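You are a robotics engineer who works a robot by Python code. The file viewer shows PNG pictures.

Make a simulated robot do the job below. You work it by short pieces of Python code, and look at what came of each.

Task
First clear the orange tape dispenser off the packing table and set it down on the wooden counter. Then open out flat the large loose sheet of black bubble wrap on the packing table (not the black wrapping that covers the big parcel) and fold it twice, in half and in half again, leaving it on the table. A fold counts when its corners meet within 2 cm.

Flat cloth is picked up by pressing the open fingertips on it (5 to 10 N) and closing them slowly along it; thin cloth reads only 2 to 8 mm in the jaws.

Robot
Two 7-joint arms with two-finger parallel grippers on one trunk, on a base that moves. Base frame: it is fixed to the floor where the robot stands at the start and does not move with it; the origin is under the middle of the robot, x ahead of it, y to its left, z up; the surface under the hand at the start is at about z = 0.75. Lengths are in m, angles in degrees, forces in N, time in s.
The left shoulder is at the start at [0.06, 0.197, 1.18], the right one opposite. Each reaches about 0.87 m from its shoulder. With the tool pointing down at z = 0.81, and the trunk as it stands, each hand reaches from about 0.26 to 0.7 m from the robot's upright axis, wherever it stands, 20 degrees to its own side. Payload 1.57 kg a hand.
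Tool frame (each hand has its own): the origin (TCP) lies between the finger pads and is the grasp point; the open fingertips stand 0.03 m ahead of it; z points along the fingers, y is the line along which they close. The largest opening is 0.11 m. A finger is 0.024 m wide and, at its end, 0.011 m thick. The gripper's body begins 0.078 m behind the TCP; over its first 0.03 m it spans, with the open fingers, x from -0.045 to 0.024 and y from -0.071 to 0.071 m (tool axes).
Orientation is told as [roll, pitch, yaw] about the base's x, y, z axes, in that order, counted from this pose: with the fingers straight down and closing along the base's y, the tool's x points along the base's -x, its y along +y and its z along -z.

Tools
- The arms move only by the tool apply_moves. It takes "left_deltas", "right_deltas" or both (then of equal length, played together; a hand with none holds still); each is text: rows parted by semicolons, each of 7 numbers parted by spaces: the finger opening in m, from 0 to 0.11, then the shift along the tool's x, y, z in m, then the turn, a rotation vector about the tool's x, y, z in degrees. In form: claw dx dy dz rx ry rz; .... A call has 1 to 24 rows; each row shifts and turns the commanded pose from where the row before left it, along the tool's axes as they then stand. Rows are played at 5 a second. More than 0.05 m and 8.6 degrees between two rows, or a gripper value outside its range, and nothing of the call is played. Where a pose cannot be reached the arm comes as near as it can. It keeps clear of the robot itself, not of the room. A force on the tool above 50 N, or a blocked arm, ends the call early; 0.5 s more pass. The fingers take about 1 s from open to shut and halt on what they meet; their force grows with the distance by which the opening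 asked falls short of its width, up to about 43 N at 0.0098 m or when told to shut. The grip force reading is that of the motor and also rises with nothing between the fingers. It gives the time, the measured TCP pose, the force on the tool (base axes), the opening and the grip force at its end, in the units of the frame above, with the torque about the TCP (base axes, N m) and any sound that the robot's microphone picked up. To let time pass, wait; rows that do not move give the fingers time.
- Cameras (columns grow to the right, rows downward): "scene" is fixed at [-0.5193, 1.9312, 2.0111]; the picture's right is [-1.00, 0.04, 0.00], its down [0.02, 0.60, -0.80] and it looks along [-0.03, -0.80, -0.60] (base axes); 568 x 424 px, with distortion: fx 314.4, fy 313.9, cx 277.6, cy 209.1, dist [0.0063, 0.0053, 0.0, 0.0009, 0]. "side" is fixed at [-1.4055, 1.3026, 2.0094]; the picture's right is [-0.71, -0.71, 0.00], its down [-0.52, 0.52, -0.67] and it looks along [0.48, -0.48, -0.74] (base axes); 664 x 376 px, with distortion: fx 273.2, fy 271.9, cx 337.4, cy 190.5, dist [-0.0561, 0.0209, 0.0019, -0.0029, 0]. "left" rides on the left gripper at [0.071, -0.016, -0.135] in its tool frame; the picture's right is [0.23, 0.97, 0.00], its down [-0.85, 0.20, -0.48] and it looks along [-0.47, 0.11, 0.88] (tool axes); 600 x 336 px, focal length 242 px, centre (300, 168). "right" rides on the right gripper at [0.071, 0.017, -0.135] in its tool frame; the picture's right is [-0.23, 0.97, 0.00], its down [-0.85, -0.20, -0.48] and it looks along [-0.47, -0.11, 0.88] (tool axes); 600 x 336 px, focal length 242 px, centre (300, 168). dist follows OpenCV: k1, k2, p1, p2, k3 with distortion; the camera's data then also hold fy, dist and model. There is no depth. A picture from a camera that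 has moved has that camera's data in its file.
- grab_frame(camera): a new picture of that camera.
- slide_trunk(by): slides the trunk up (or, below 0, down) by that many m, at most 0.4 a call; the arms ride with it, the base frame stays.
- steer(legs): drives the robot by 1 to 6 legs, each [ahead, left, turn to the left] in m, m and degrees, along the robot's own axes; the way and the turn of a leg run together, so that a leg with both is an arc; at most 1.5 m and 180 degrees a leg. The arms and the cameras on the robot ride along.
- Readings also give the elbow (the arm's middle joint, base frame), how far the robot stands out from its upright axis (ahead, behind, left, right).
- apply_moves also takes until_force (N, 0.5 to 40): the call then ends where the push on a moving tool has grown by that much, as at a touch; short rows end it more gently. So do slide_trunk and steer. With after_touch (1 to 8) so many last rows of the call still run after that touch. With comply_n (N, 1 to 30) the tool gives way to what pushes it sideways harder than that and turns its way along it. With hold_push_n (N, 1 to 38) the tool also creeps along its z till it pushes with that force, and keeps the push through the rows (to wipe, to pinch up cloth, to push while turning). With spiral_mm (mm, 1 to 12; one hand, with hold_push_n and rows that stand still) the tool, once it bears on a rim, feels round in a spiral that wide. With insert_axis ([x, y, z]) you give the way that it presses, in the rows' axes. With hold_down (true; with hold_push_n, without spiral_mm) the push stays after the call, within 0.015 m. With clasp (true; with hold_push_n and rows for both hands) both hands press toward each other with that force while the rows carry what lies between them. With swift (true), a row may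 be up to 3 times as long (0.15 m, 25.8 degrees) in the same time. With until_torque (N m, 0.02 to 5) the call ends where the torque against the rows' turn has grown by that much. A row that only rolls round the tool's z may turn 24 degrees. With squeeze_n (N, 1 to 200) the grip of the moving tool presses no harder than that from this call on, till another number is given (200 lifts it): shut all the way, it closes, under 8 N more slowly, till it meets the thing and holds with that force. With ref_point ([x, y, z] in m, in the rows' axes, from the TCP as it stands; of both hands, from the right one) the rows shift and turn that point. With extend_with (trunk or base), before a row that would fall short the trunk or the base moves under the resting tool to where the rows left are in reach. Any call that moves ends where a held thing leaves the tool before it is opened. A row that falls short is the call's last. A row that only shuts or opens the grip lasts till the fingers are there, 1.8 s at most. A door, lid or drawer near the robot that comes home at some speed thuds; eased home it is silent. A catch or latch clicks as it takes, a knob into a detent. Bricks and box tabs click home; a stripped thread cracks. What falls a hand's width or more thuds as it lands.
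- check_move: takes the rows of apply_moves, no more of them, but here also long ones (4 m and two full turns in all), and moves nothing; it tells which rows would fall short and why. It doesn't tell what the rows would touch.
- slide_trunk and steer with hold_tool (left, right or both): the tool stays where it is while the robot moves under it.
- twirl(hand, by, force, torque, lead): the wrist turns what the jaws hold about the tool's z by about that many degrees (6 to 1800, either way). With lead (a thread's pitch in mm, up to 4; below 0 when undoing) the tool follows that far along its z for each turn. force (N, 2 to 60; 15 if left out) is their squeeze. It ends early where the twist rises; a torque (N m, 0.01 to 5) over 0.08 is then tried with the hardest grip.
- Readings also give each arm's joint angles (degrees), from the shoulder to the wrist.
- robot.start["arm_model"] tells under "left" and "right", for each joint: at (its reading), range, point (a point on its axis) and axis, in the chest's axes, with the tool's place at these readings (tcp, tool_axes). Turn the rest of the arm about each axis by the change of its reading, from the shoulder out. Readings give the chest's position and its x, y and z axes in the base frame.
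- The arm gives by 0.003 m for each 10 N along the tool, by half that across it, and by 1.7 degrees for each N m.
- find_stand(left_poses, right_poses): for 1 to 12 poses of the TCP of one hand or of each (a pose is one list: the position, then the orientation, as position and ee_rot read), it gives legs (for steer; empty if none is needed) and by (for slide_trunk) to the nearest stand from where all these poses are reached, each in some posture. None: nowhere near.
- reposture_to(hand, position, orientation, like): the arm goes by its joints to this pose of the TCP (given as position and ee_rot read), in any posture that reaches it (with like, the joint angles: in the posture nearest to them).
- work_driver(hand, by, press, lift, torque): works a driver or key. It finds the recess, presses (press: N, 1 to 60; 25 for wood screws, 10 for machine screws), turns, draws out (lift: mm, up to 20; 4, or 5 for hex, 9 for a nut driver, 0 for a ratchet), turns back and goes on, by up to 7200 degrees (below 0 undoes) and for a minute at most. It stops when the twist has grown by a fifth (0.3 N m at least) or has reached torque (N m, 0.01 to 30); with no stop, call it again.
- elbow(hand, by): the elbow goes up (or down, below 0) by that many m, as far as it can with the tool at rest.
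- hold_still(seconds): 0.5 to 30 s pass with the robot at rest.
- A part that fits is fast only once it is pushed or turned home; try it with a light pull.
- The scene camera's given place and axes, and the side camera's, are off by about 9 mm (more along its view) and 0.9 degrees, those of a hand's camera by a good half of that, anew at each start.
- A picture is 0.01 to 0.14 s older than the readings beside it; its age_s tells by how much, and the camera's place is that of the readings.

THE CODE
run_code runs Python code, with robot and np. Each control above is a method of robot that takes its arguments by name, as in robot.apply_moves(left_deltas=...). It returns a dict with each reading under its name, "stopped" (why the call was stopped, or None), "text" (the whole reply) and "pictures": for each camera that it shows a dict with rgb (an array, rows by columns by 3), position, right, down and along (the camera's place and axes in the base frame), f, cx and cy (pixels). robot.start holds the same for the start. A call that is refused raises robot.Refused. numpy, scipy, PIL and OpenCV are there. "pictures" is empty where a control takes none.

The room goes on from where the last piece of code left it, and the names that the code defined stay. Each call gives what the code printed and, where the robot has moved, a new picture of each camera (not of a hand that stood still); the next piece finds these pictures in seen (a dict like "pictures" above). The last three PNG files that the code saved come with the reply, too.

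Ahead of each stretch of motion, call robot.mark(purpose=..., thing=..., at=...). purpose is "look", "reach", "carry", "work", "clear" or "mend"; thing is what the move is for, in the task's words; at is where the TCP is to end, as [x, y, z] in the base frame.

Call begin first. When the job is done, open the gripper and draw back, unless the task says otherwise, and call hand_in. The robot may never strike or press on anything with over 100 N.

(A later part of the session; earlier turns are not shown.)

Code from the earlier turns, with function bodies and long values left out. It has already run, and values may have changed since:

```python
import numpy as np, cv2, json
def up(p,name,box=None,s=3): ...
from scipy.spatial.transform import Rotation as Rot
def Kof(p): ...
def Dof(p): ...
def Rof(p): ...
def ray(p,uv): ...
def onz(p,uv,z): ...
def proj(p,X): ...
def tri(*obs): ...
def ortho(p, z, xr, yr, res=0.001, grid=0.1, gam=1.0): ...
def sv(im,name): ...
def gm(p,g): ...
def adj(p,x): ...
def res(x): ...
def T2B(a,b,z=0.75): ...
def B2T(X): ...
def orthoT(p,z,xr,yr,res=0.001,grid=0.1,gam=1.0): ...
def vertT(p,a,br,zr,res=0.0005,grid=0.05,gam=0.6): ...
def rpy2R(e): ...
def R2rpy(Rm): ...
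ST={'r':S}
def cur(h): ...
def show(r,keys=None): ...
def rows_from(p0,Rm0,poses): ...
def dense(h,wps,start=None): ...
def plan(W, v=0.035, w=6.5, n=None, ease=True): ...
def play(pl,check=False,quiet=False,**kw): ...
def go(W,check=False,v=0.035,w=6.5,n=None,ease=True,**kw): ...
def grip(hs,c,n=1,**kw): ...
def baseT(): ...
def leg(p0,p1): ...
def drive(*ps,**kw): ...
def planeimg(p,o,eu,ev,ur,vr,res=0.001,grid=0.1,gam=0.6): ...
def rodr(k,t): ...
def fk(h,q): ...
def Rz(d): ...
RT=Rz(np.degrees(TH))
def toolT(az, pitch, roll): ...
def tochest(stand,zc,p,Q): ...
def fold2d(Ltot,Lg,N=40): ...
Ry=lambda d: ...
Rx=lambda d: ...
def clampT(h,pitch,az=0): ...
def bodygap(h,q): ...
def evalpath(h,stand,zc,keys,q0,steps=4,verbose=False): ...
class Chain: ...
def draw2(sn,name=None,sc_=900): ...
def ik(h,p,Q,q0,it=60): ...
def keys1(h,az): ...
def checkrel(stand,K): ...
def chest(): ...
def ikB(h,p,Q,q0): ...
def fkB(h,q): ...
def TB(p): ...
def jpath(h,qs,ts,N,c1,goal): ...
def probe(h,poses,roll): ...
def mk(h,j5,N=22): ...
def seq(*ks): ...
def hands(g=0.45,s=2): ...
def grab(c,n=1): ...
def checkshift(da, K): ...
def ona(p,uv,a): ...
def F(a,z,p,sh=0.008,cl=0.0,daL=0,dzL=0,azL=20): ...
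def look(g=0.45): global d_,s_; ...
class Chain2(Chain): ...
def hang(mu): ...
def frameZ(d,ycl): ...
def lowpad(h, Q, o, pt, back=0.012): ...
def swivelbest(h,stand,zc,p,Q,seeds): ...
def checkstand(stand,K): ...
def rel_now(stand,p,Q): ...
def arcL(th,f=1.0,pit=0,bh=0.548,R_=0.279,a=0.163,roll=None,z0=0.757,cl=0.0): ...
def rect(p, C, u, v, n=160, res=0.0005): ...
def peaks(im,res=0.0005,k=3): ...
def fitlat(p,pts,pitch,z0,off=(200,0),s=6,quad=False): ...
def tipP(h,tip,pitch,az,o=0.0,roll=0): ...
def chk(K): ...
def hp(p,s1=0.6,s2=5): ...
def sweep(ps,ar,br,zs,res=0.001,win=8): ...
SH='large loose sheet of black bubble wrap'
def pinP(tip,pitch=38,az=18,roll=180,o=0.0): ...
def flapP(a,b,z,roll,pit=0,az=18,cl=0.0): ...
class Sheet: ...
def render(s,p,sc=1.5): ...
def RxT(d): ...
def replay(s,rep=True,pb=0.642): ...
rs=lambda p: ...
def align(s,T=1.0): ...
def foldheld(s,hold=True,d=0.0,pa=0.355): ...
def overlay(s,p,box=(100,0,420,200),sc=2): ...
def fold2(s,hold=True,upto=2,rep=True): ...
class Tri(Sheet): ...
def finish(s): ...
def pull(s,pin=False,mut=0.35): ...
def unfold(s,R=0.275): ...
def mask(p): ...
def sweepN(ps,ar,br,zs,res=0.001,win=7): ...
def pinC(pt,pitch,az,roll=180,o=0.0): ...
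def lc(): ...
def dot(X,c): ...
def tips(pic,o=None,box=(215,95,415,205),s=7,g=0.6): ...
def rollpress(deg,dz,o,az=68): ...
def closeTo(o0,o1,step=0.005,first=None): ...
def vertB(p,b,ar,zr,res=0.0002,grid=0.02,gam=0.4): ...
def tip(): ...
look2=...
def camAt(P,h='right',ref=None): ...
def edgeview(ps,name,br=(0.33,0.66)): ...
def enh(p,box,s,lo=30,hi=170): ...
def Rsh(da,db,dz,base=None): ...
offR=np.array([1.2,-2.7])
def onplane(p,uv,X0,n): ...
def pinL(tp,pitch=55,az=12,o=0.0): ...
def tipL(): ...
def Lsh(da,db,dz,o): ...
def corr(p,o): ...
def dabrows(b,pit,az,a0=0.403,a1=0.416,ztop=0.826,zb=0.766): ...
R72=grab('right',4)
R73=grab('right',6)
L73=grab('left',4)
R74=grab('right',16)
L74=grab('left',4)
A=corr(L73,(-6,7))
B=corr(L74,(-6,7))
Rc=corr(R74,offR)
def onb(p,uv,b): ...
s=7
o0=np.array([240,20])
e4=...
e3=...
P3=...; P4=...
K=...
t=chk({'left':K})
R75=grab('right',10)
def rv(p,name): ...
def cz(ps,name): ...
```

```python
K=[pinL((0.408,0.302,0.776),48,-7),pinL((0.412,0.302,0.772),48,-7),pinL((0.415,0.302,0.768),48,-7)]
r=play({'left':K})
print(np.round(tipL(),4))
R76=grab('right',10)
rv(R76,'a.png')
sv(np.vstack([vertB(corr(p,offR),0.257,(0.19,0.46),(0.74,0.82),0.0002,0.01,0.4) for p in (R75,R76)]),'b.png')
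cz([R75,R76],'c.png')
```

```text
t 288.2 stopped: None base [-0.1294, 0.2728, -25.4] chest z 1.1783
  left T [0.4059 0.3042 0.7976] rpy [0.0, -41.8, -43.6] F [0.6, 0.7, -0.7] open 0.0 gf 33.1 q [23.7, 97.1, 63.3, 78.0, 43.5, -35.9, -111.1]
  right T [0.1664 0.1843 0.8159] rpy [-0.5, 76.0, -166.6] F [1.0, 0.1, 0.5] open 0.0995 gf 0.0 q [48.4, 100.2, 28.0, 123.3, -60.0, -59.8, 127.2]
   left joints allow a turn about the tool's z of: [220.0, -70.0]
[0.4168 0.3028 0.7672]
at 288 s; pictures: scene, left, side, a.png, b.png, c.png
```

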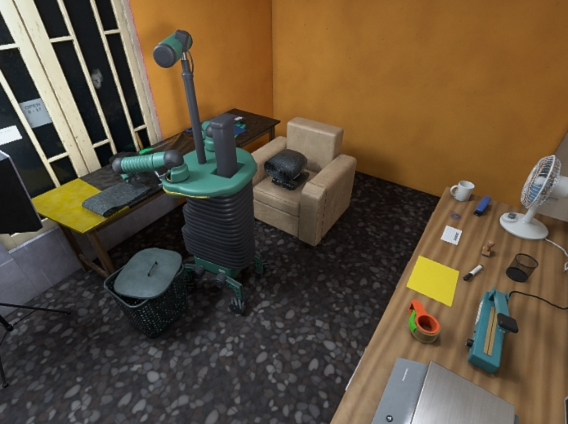

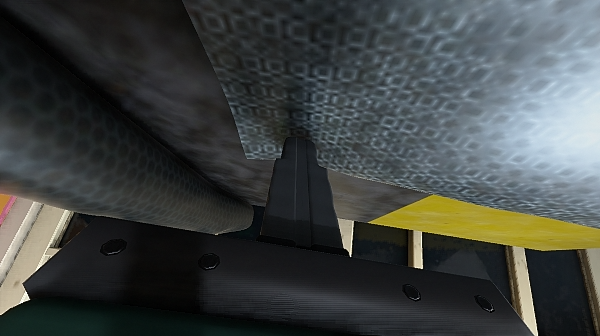

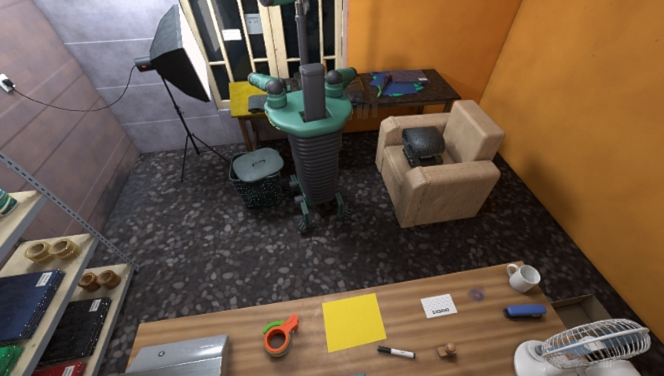

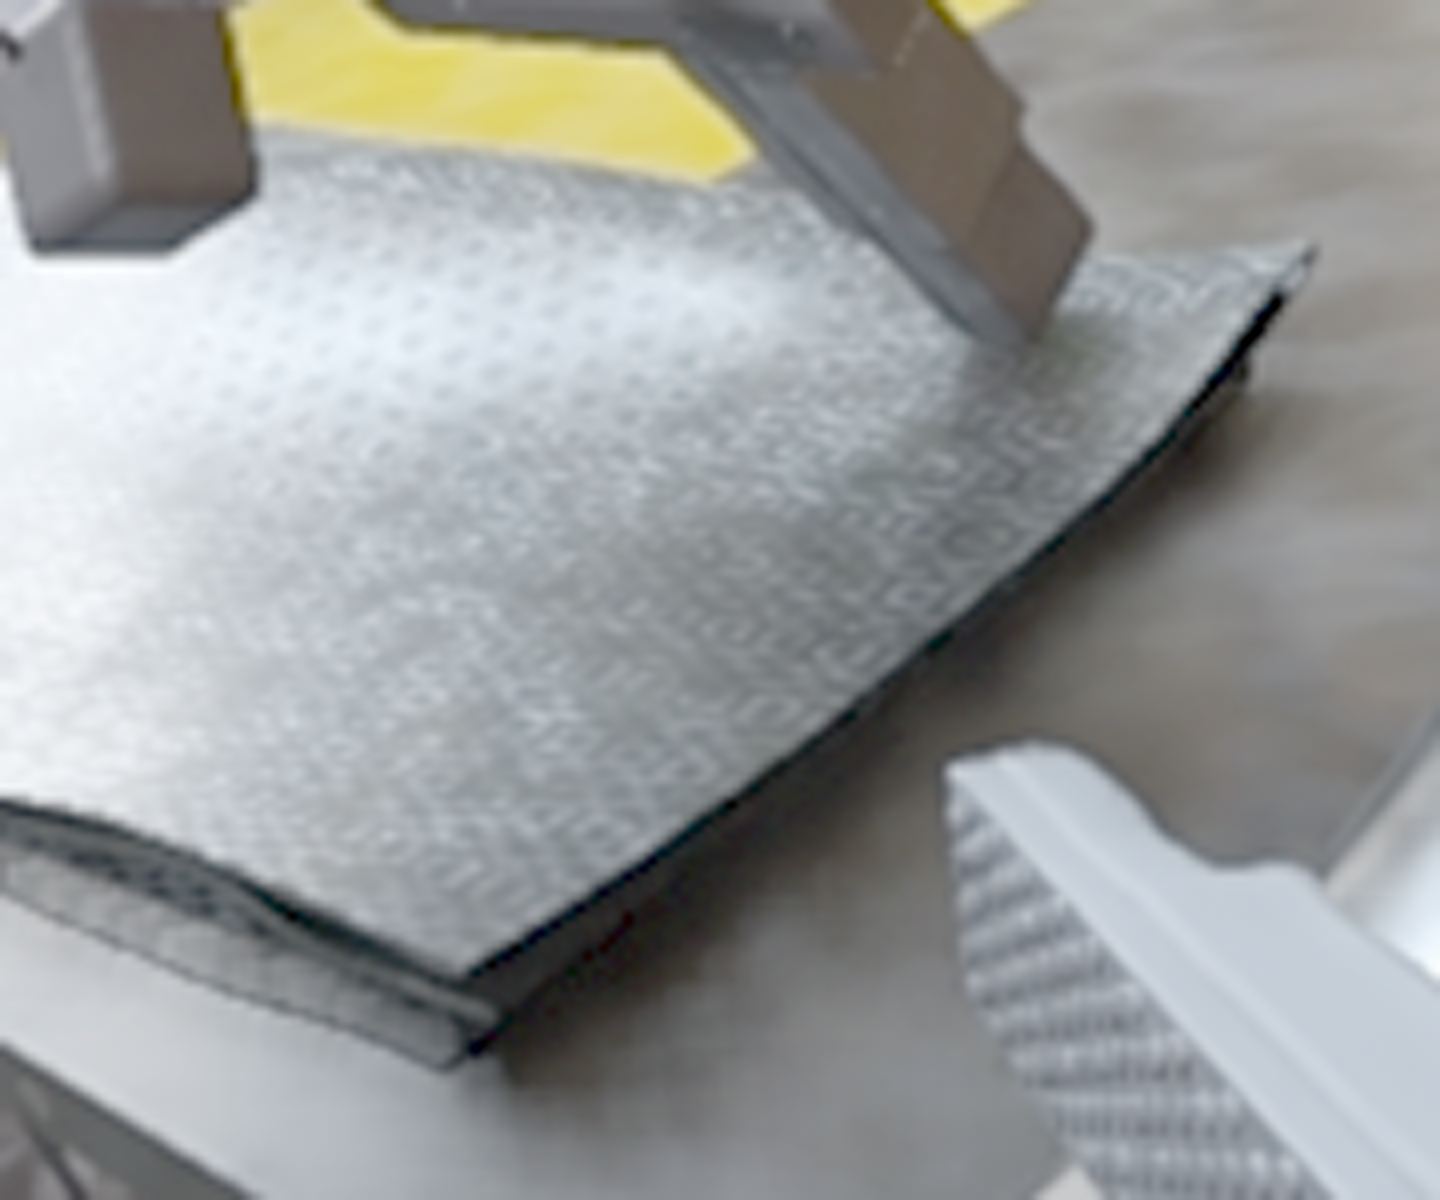

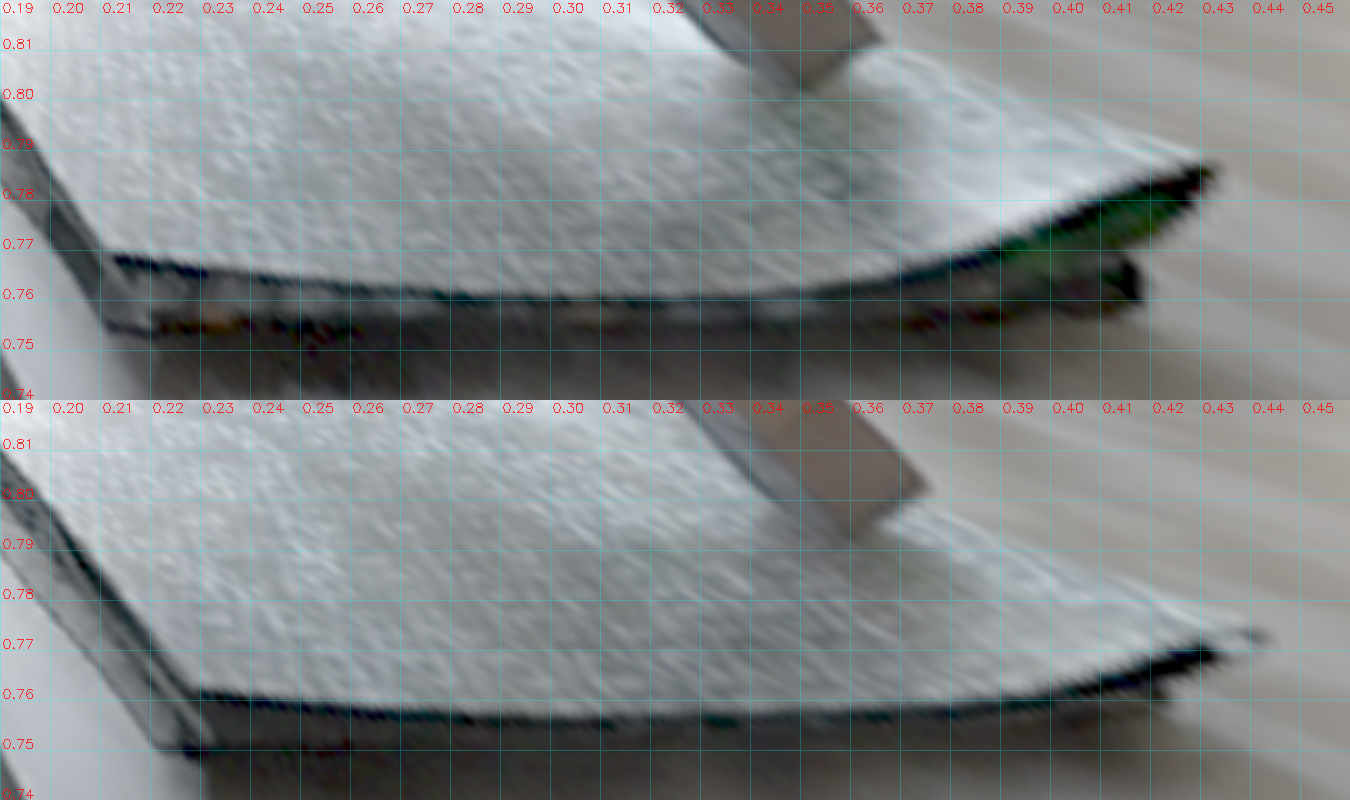

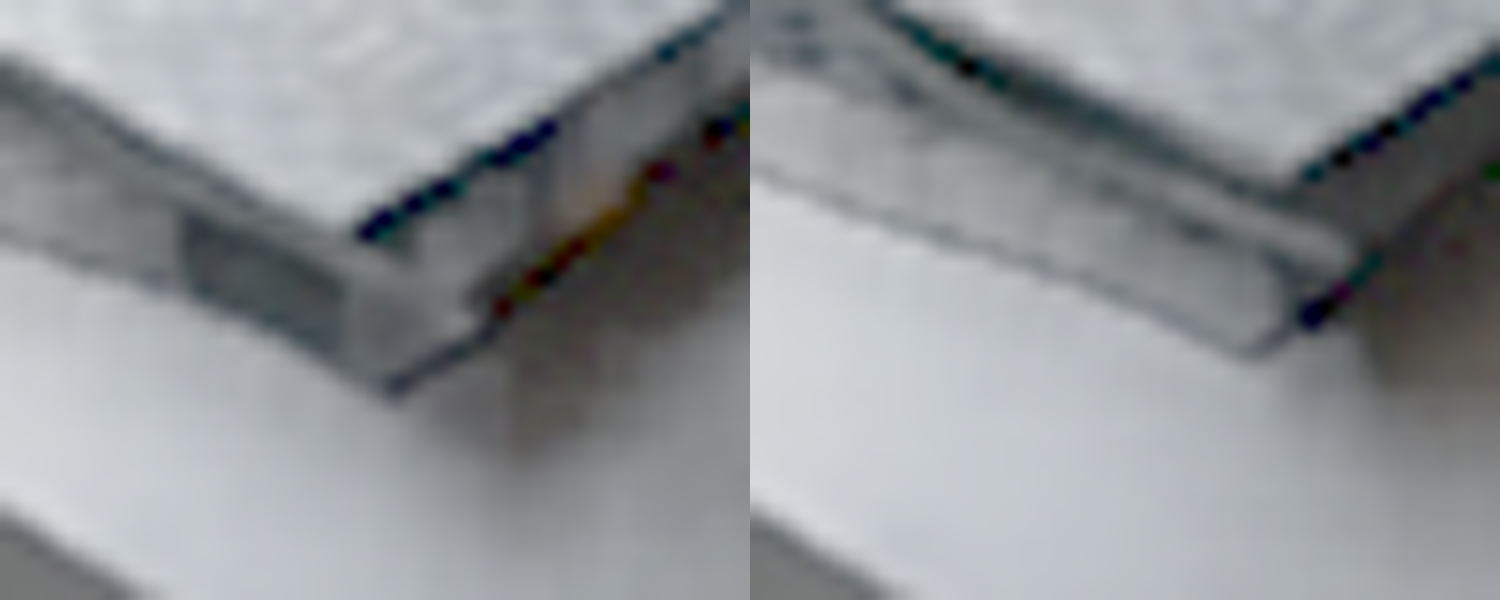

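```python
t0=tipL()
K=[pinL((t0[0],t0[1],z),48,-7) for z in (0.7645,0.7635)]
r=play({'left':K})
r=robot.hold_still(seconds=2.0); ST['r']=r; print(r['left_contact_force'],r.get('left_mean force'))
R77a=grab('right',6)
t0=tipL()
K=[pinL((t0[0]-0.0005,t0[1],0.771),48,-7),pinL((t0[0]-0.0015,t0[1],0.781),48,-7),pinL((t0[0]-0.003,t0[1],0.795),48,-7),pinL((t0[0]-0.004,t0[1]+0.004,0.812),49,-7),pinL((t0[0]-0.008,t0[1]+0.02,0.83),50,-5)]
robot.mark(purpose='clear',thing=SH,at=[float(x) for x in K[-1][0]])
r=play({'left':K})
R77=grab('right',10)
rv(R77,'a.png')
sv(np.vstack([vertB(corr(p,offR),0.255,(0.19,0.46),(0.74,0.82),0.0002,0.01,0.4) for p in (R74,R77a,R77)]),'b.png')
cz([R74,R77],'c.png')
```

```text
t 288.9 stopped: None base [-0.1294, 0.2728, -25.4] chest z 1.1765
  left T [0.4056 0.3044 0.7941] rpy [0.0, -41.9, -43.6] F [-0.5, -0.3, 0.7] open 0.0 gf 33.5 q [24.2, 98.4, 64.5, 78.0, 42.8, -36.6, -112.3]
  right T [0.1663 0.1844 0.8161] rpy [-0.4, 76.0, -166.6] F [0.6, 0.6, 1.1] open 0.0995 gf 0.1 q [48.4, 100.1, 28.1, 123.6, -59.9, -59.8, 127.1]
   left joints allow a turn about the tool's z of: [220.0, -70.0]
[1.3, -0.1, 1.1] [0.06, -0.29, 1.24]
t 292.4 stopped: None base [-0.1294, 0.2728, -25.4] chest z 1.1765
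  left T [0.3959 0.3233 0.8613] rpy [0.2, -40.5, -41.7] F [-1.0, 1.2, -0.7] open 0.0 gf 33.8 q [28.4, 89.1, 66.6, 86.8, 51.8, -41.6, -113.7]
  right T [0.1662 0.1845 0.816 ] rpy [-0.4, 76.0, -166.6] F [-0.3, -0.7, -0.2] open 0.0995 gf 0.1 q [48.4, 100.1, 28.1, 123.5, -59.9, -59.8, 127.1]
   left joints allow a turn about the tool's z of: [230.0, -120.0]
at 292 s; pictures: scene, left, side, a.png, b.png, c.png
```

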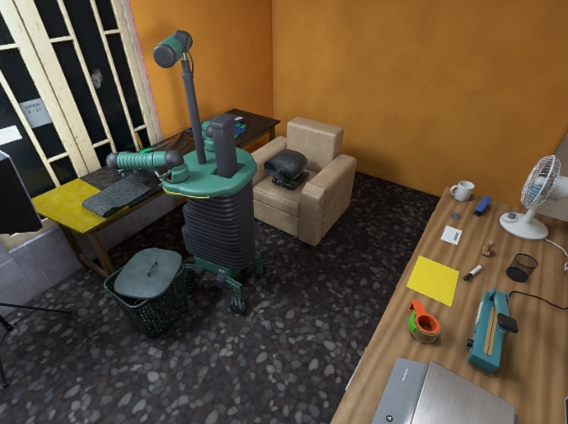

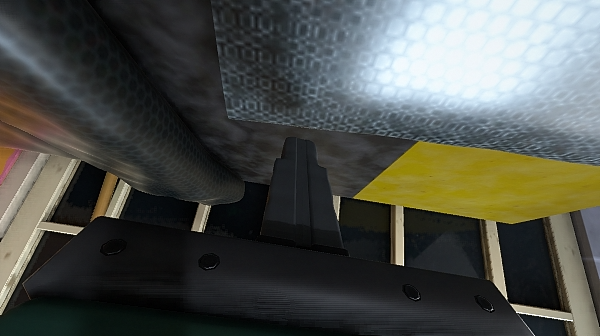

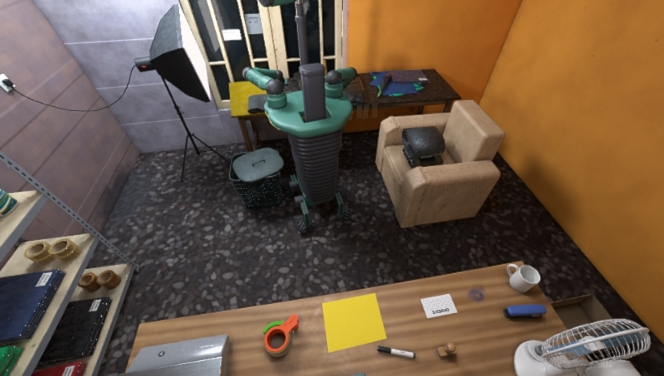

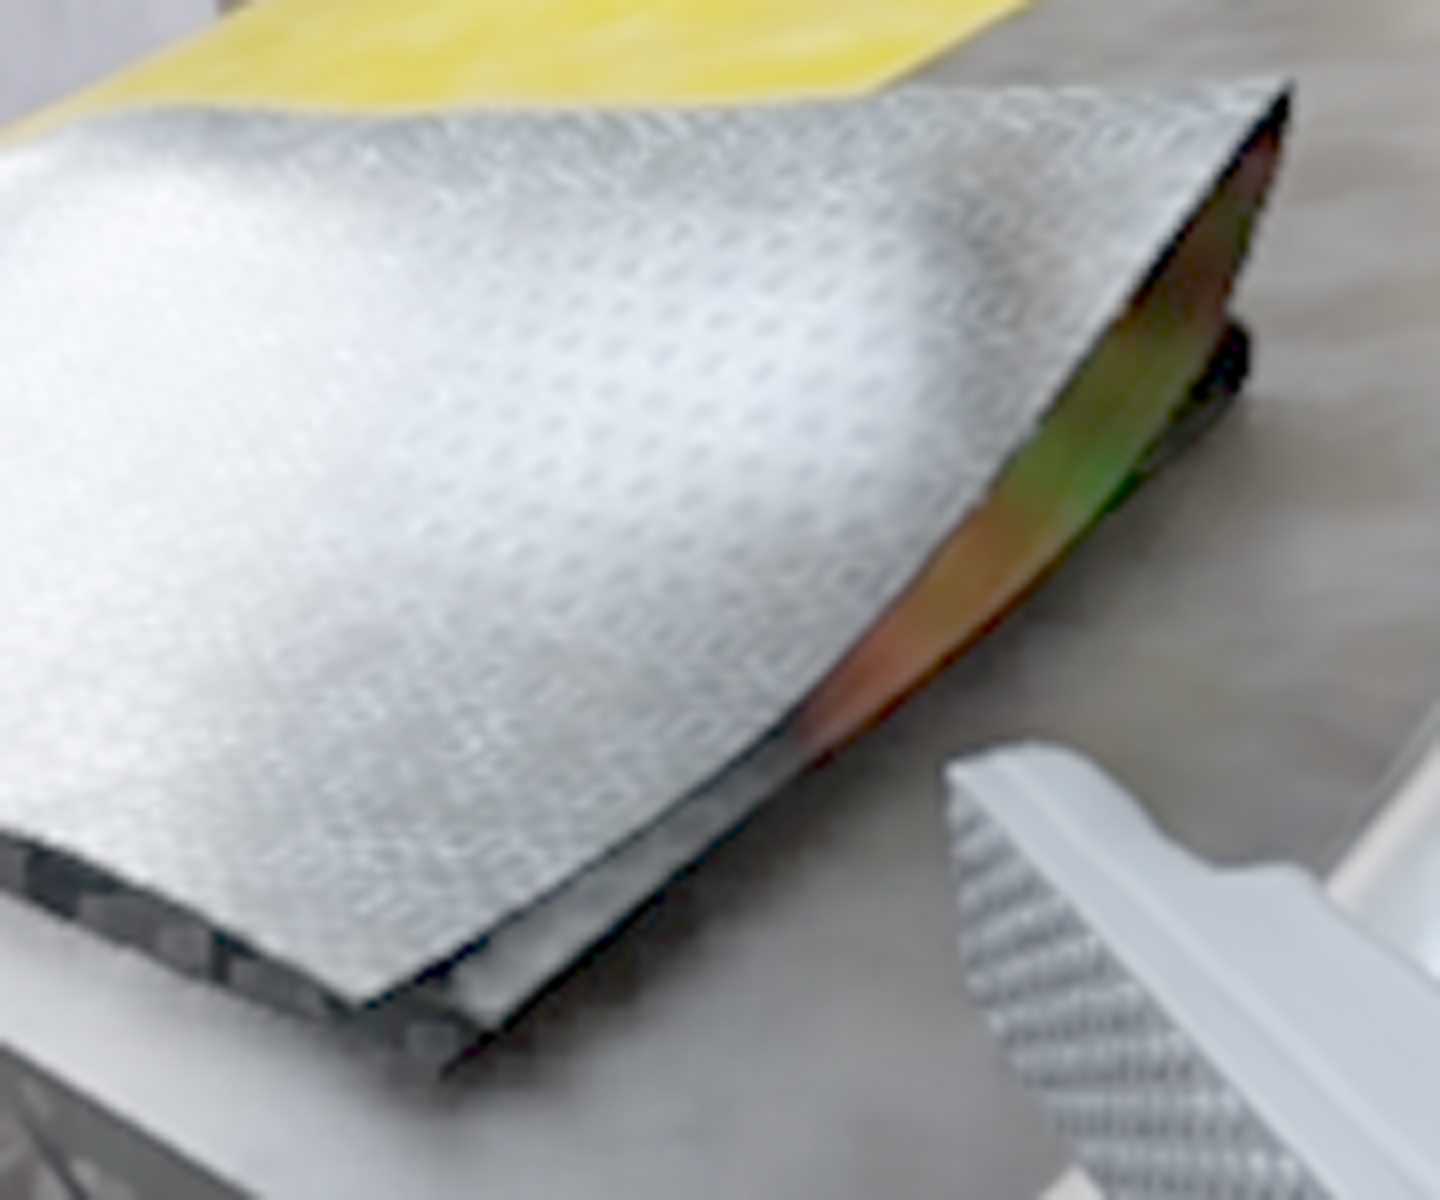

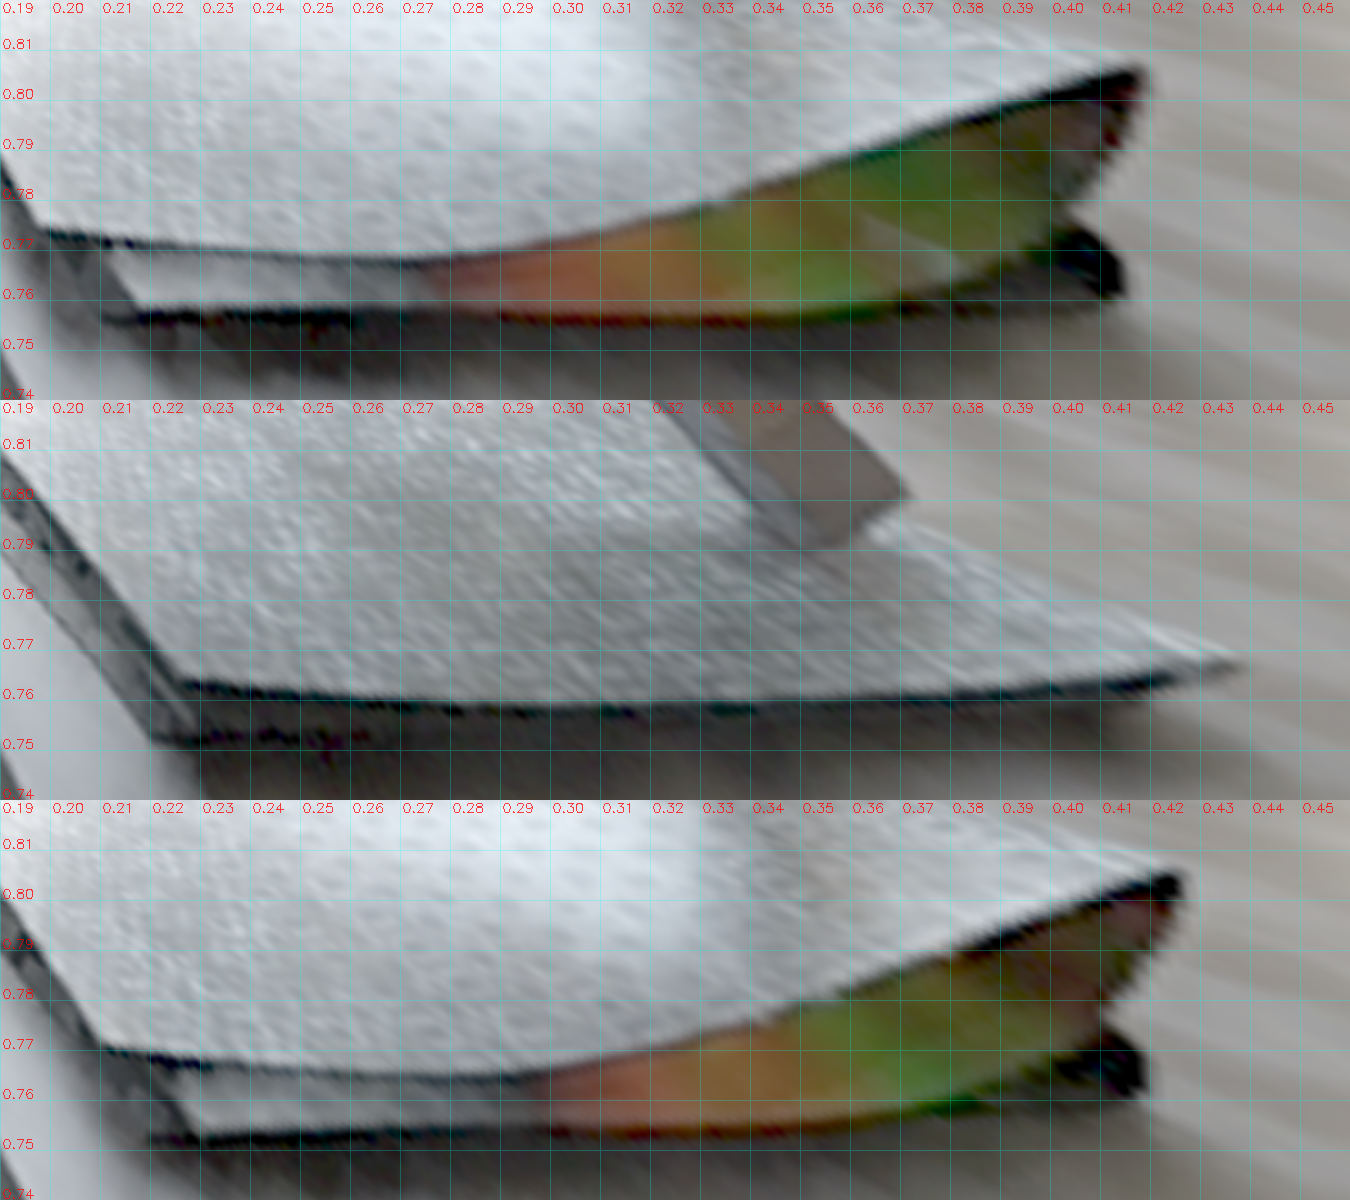

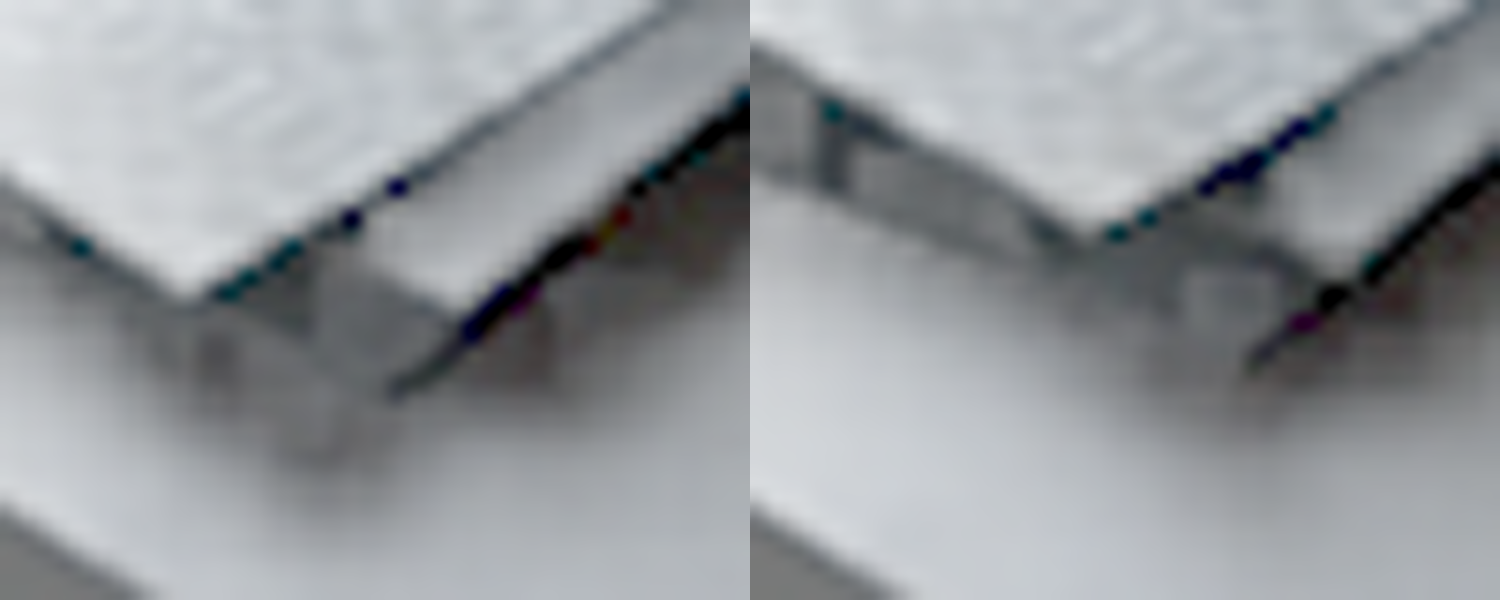

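```python
def pinchP(a,b,z,o,lean=0,tilt=0):
    # fingertips' middle at (a,b,z); closing along a; camera on +b side; lean: wrist toward +b; tilt: far finger lower
    Q0=np.array([[0,1,0],[1,0,0],[0,0,-1.]]).T
    Q=RT@Rx(-lean)@Ry(tilt)@Q0
    return (T2B(a,b,z)-Q@np.array([0,0,0.03]),Q,o)
P=pinchP(0.415,0.28,0.764,0.045); print(np.linalg.det(P[1]),np.round(RT.T@P[1],2))
def poseL(P):
    # position and roll/pitch/yaw as the readings give them
    R0_=rpy2R([0,0,0]); M=P[1]@R0_.T
    e=Rot.from_matrix(M).as_euler('xyz',degrees=True)
    assert np.allclose(rpy2R(e),P[1],atol=1e-6)
    return [float(x) for x in P[0]]+[float(x) for x in e]
for b in (0.28,0.37,0.46):
    print(b,chk({'left':[pinchP(0.40,b,0.83,0.045),pinchP(0.415,b,0.764,0.045)]})[:330])
pr=cur('right')
r=robot.find_stand(left_poses=[poseL(pinchP(0.42,b,z,0.045)) for b in (0.28,0.46) for z in (0.764,0.82)],right_poses=[poseL((pr[0],pr[1]))])
print(r['text'][:600]); print(np.round(baseT(),3))
```

```text
1.0 [[-0.  1.  0.]
 [ 1. -0.  0.]
 [ 0.  0. -1.]]
0.28 left hand would fall short: row 1, 2 (row 1: the arm is stretched; short by 0.008 m and 16.0 degrees; no clear posture reaches the last pose from here; it does with the base 0.1 m ahead and 0.0 to the left and the trunk moved by -0.15; it does with the tool turned by [-18.0, -24.0, 0.0] degrees about the base axes; with extend_w
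0.37 left hand would fall short: row 1, 2 (row 1: the arm is stretched; short by 0.009 m and 16.0 degrees; no clear posture reaches the last pose from here; it does with the base 0.1 m ahead and 0.0 to the left; it does with the tool turned by [-18.0, -24.0, 0.0] degrees about the base axes; with extend_with the robot looks for a pla
0.46 left hand would fall short: row 1, 2 (row 1: the arm is stretched; short by 0.032 m and 22.0 degrees; no clear posture reaches the last pose from here; it does with the base 0.1 m ahead and 0.0 to the left and the trunk moved by -0.15; it does with the tool turned by [-18.0, -24.0, 0.0] degrees about the base axes; with extend_w
legs: [[0.15, 0.0, 0.0], [0.0, 0.0, -15.0]]
by: 0.0
[-0.266  0.143 11.   ]
at 292 s; pictures: scene, side
```

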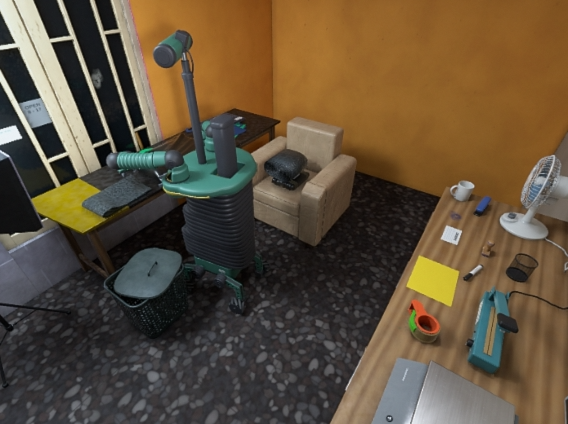

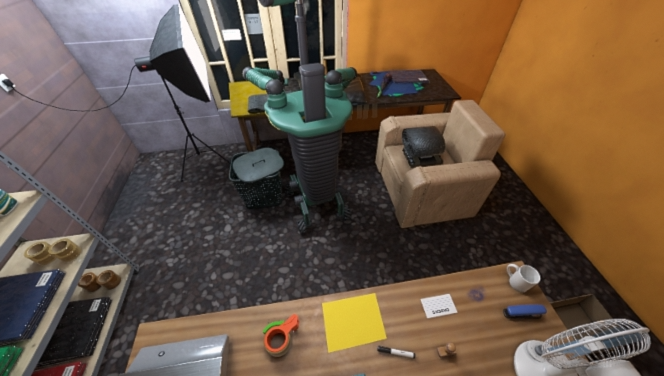

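```python
import inspect
Rn=grab('right',3); Ln=grab('left',3)
up(gm(Rn,0.45),'r.png',None,2); up(gm(Ln,0.45),'l.png',None,2)
s_,d_=look2()
show(ST['r'])
```

```text
t 292.4 stopped: None base [-0.1294, 0.2728, -25.4] chest z 1.1765
  left T [0.3959 0.3233 0.8613] rpy [0.2, -40.5, -41.7] F [-1.0, 1.2, -0.7] open 0.0 gf 33.8 q [28.4, 89.1, 66.6, 86.8, 51.8, -41.6, -113.7]
  right T [0.1662 0.1845 0.816 ] rpy [-0.4, 76.0, -166.6] F [-0.3, -0.7, -0.2] open 0.0995 gf 0.1 q [48.4, 100.1, 28.1, 123.5, -59.9, -59.8, 127.1]
   left joints allow a turn about the tool's z of: [230.0, -120.0]
at 292 s; pictures: r.png, l.png, a.png
```

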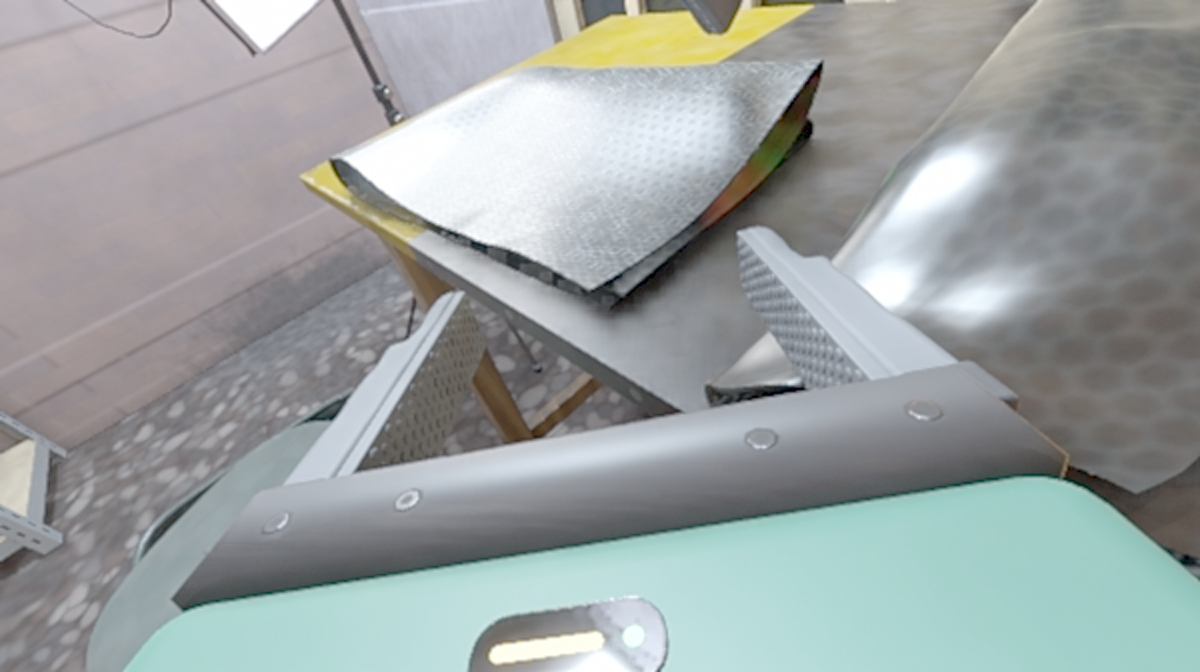

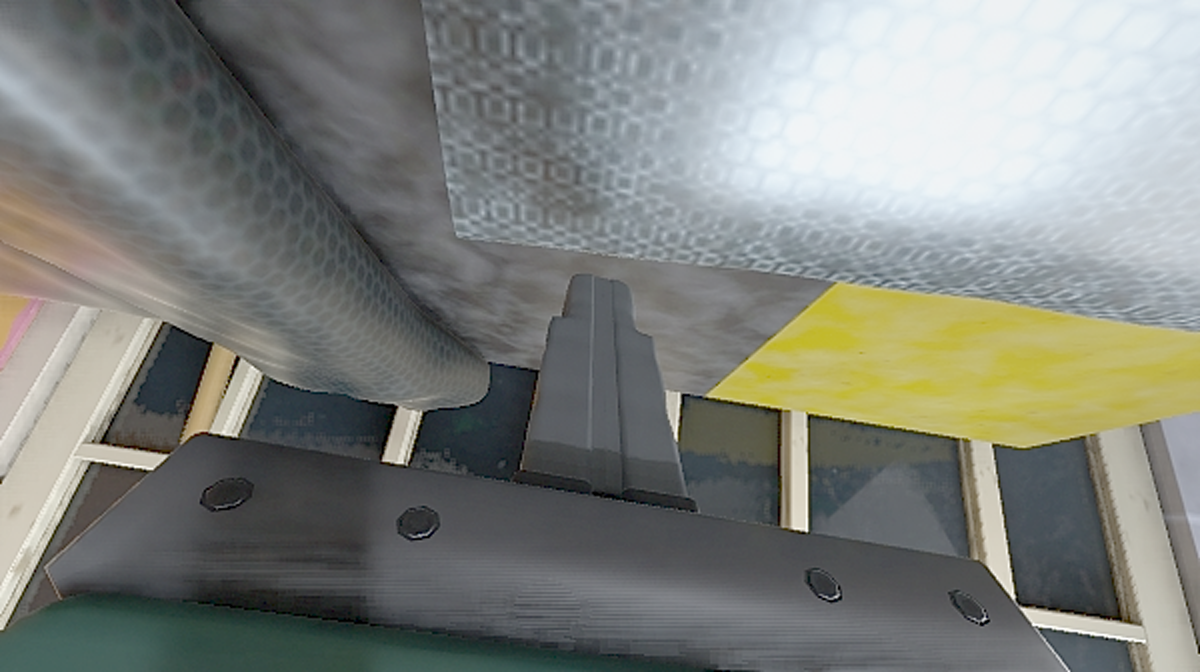

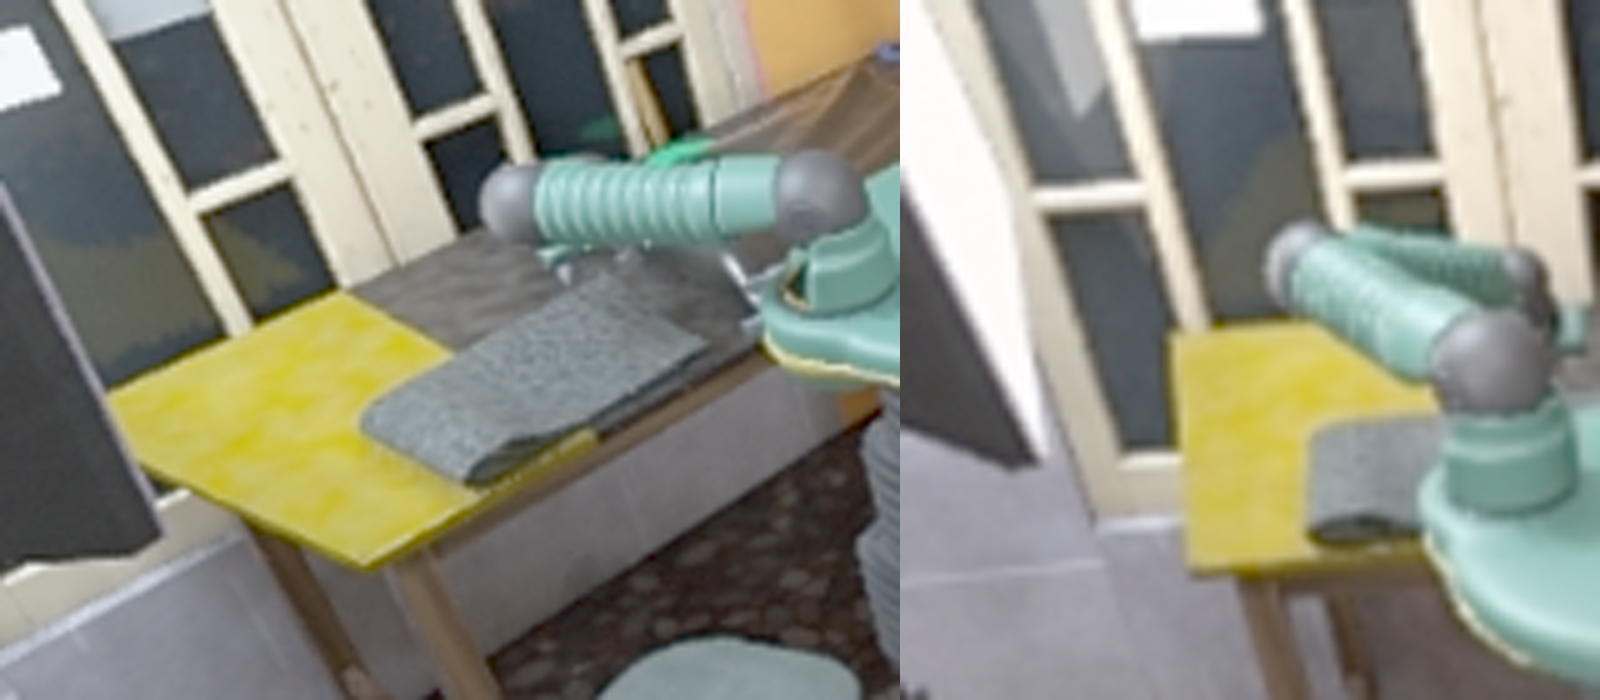

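```python
print(ST['r']['text'])
print(robot.start['arm_model']['left'])
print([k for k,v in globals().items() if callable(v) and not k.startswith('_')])
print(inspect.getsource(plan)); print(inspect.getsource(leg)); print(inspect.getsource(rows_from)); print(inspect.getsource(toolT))
up(gm(Rn,0.4),'r.png',(330,20,430,130),12)
```

```text
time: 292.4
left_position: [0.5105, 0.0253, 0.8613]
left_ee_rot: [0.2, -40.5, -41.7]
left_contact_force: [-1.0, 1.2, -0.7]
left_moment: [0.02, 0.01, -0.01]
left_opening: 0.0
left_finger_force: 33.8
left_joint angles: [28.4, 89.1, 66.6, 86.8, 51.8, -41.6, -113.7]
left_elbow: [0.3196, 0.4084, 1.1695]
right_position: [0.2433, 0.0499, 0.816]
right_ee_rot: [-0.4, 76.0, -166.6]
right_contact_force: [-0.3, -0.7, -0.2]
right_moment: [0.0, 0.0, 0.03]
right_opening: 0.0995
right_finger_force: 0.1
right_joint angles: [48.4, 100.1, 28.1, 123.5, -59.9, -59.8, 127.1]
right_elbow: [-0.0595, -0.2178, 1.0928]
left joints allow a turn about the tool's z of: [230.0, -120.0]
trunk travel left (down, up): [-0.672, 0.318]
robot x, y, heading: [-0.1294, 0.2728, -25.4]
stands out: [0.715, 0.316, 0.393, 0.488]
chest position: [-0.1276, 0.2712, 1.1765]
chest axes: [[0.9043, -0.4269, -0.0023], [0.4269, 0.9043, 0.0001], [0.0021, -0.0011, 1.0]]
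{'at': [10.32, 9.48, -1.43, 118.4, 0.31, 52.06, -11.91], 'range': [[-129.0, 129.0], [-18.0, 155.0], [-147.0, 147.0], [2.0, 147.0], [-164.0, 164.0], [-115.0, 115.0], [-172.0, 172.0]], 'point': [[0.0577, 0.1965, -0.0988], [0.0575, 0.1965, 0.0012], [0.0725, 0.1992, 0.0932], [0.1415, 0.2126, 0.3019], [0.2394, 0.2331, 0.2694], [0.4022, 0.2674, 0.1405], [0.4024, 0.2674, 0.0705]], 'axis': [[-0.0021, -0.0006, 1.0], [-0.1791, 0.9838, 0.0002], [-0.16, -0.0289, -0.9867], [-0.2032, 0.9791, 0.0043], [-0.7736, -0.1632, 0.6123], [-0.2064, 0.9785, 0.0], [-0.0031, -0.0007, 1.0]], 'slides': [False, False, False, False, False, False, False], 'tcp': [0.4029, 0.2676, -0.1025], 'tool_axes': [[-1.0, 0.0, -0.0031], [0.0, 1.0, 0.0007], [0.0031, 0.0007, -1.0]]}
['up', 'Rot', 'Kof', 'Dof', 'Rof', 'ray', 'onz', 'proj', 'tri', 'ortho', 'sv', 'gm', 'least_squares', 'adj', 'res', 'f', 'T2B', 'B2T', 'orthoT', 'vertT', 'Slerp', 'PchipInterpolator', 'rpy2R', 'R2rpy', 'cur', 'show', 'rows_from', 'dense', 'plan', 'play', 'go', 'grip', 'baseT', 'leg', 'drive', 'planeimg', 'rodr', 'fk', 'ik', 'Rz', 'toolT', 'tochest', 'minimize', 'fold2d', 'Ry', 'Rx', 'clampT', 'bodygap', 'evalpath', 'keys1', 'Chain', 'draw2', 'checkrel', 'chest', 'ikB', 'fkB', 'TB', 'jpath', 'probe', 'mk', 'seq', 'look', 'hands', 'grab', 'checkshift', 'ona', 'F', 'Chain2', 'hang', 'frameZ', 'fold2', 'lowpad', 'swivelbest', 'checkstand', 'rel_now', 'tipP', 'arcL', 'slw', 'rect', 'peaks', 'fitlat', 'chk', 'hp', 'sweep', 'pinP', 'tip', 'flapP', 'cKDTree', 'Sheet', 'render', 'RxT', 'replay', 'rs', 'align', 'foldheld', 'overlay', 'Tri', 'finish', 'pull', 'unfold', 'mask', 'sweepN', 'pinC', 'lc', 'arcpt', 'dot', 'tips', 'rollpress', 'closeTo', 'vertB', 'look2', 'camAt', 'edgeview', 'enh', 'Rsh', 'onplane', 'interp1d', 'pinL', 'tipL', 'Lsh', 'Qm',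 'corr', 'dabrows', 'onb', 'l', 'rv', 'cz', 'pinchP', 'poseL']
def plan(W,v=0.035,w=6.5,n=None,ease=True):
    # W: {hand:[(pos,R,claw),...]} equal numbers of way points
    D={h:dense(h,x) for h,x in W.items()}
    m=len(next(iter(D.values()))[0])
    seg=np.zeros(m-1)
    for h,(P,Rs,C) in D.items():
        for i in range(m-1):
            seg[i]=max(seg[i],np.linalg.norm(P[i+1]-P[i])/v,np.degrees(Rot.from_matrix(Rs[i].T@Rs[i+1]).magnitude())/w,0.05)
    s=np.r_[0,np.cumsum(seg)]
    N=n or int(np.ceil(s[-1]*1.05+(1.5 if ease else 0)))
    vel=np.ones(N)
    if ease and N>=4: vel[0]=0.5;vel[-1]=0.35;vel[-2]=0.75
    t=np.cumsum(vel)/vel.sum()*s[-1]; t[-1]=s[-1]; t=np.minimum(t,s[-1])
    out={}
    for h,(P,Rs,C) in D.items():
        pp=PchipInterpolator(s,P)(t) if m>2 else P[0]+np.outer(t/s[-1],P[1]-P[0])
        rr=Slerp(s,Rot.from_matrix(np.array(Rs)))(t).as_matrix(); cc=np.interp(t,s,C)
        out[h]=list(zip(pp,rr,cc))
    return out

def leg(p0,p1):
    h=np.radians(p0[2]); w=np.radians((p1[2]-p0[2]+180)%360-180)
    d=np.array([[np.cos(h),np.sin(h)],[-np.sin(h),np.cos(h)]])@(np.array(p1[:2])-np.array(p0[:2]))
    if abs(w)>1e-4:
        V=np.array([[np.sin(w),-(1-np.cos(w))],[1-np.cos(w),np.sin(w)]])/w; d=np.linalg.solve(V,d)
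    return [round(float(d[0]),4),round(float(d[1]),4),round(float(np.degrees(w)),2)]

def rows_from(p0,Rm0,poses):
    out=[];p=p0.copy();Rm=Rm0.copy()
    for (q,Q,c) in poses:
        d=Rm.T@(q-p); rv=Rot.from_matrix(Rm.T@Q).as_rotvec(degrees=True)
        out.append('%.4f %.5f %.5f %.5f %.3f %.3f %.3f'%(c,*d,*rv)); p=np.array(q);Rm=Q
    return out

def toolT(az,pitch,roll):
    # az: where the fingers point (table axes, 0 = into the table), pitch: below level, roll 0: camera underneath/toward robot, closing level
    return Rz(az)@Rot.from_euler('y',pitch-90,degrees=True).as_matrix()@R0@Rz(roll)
at 292 s; pictures: r.png
```

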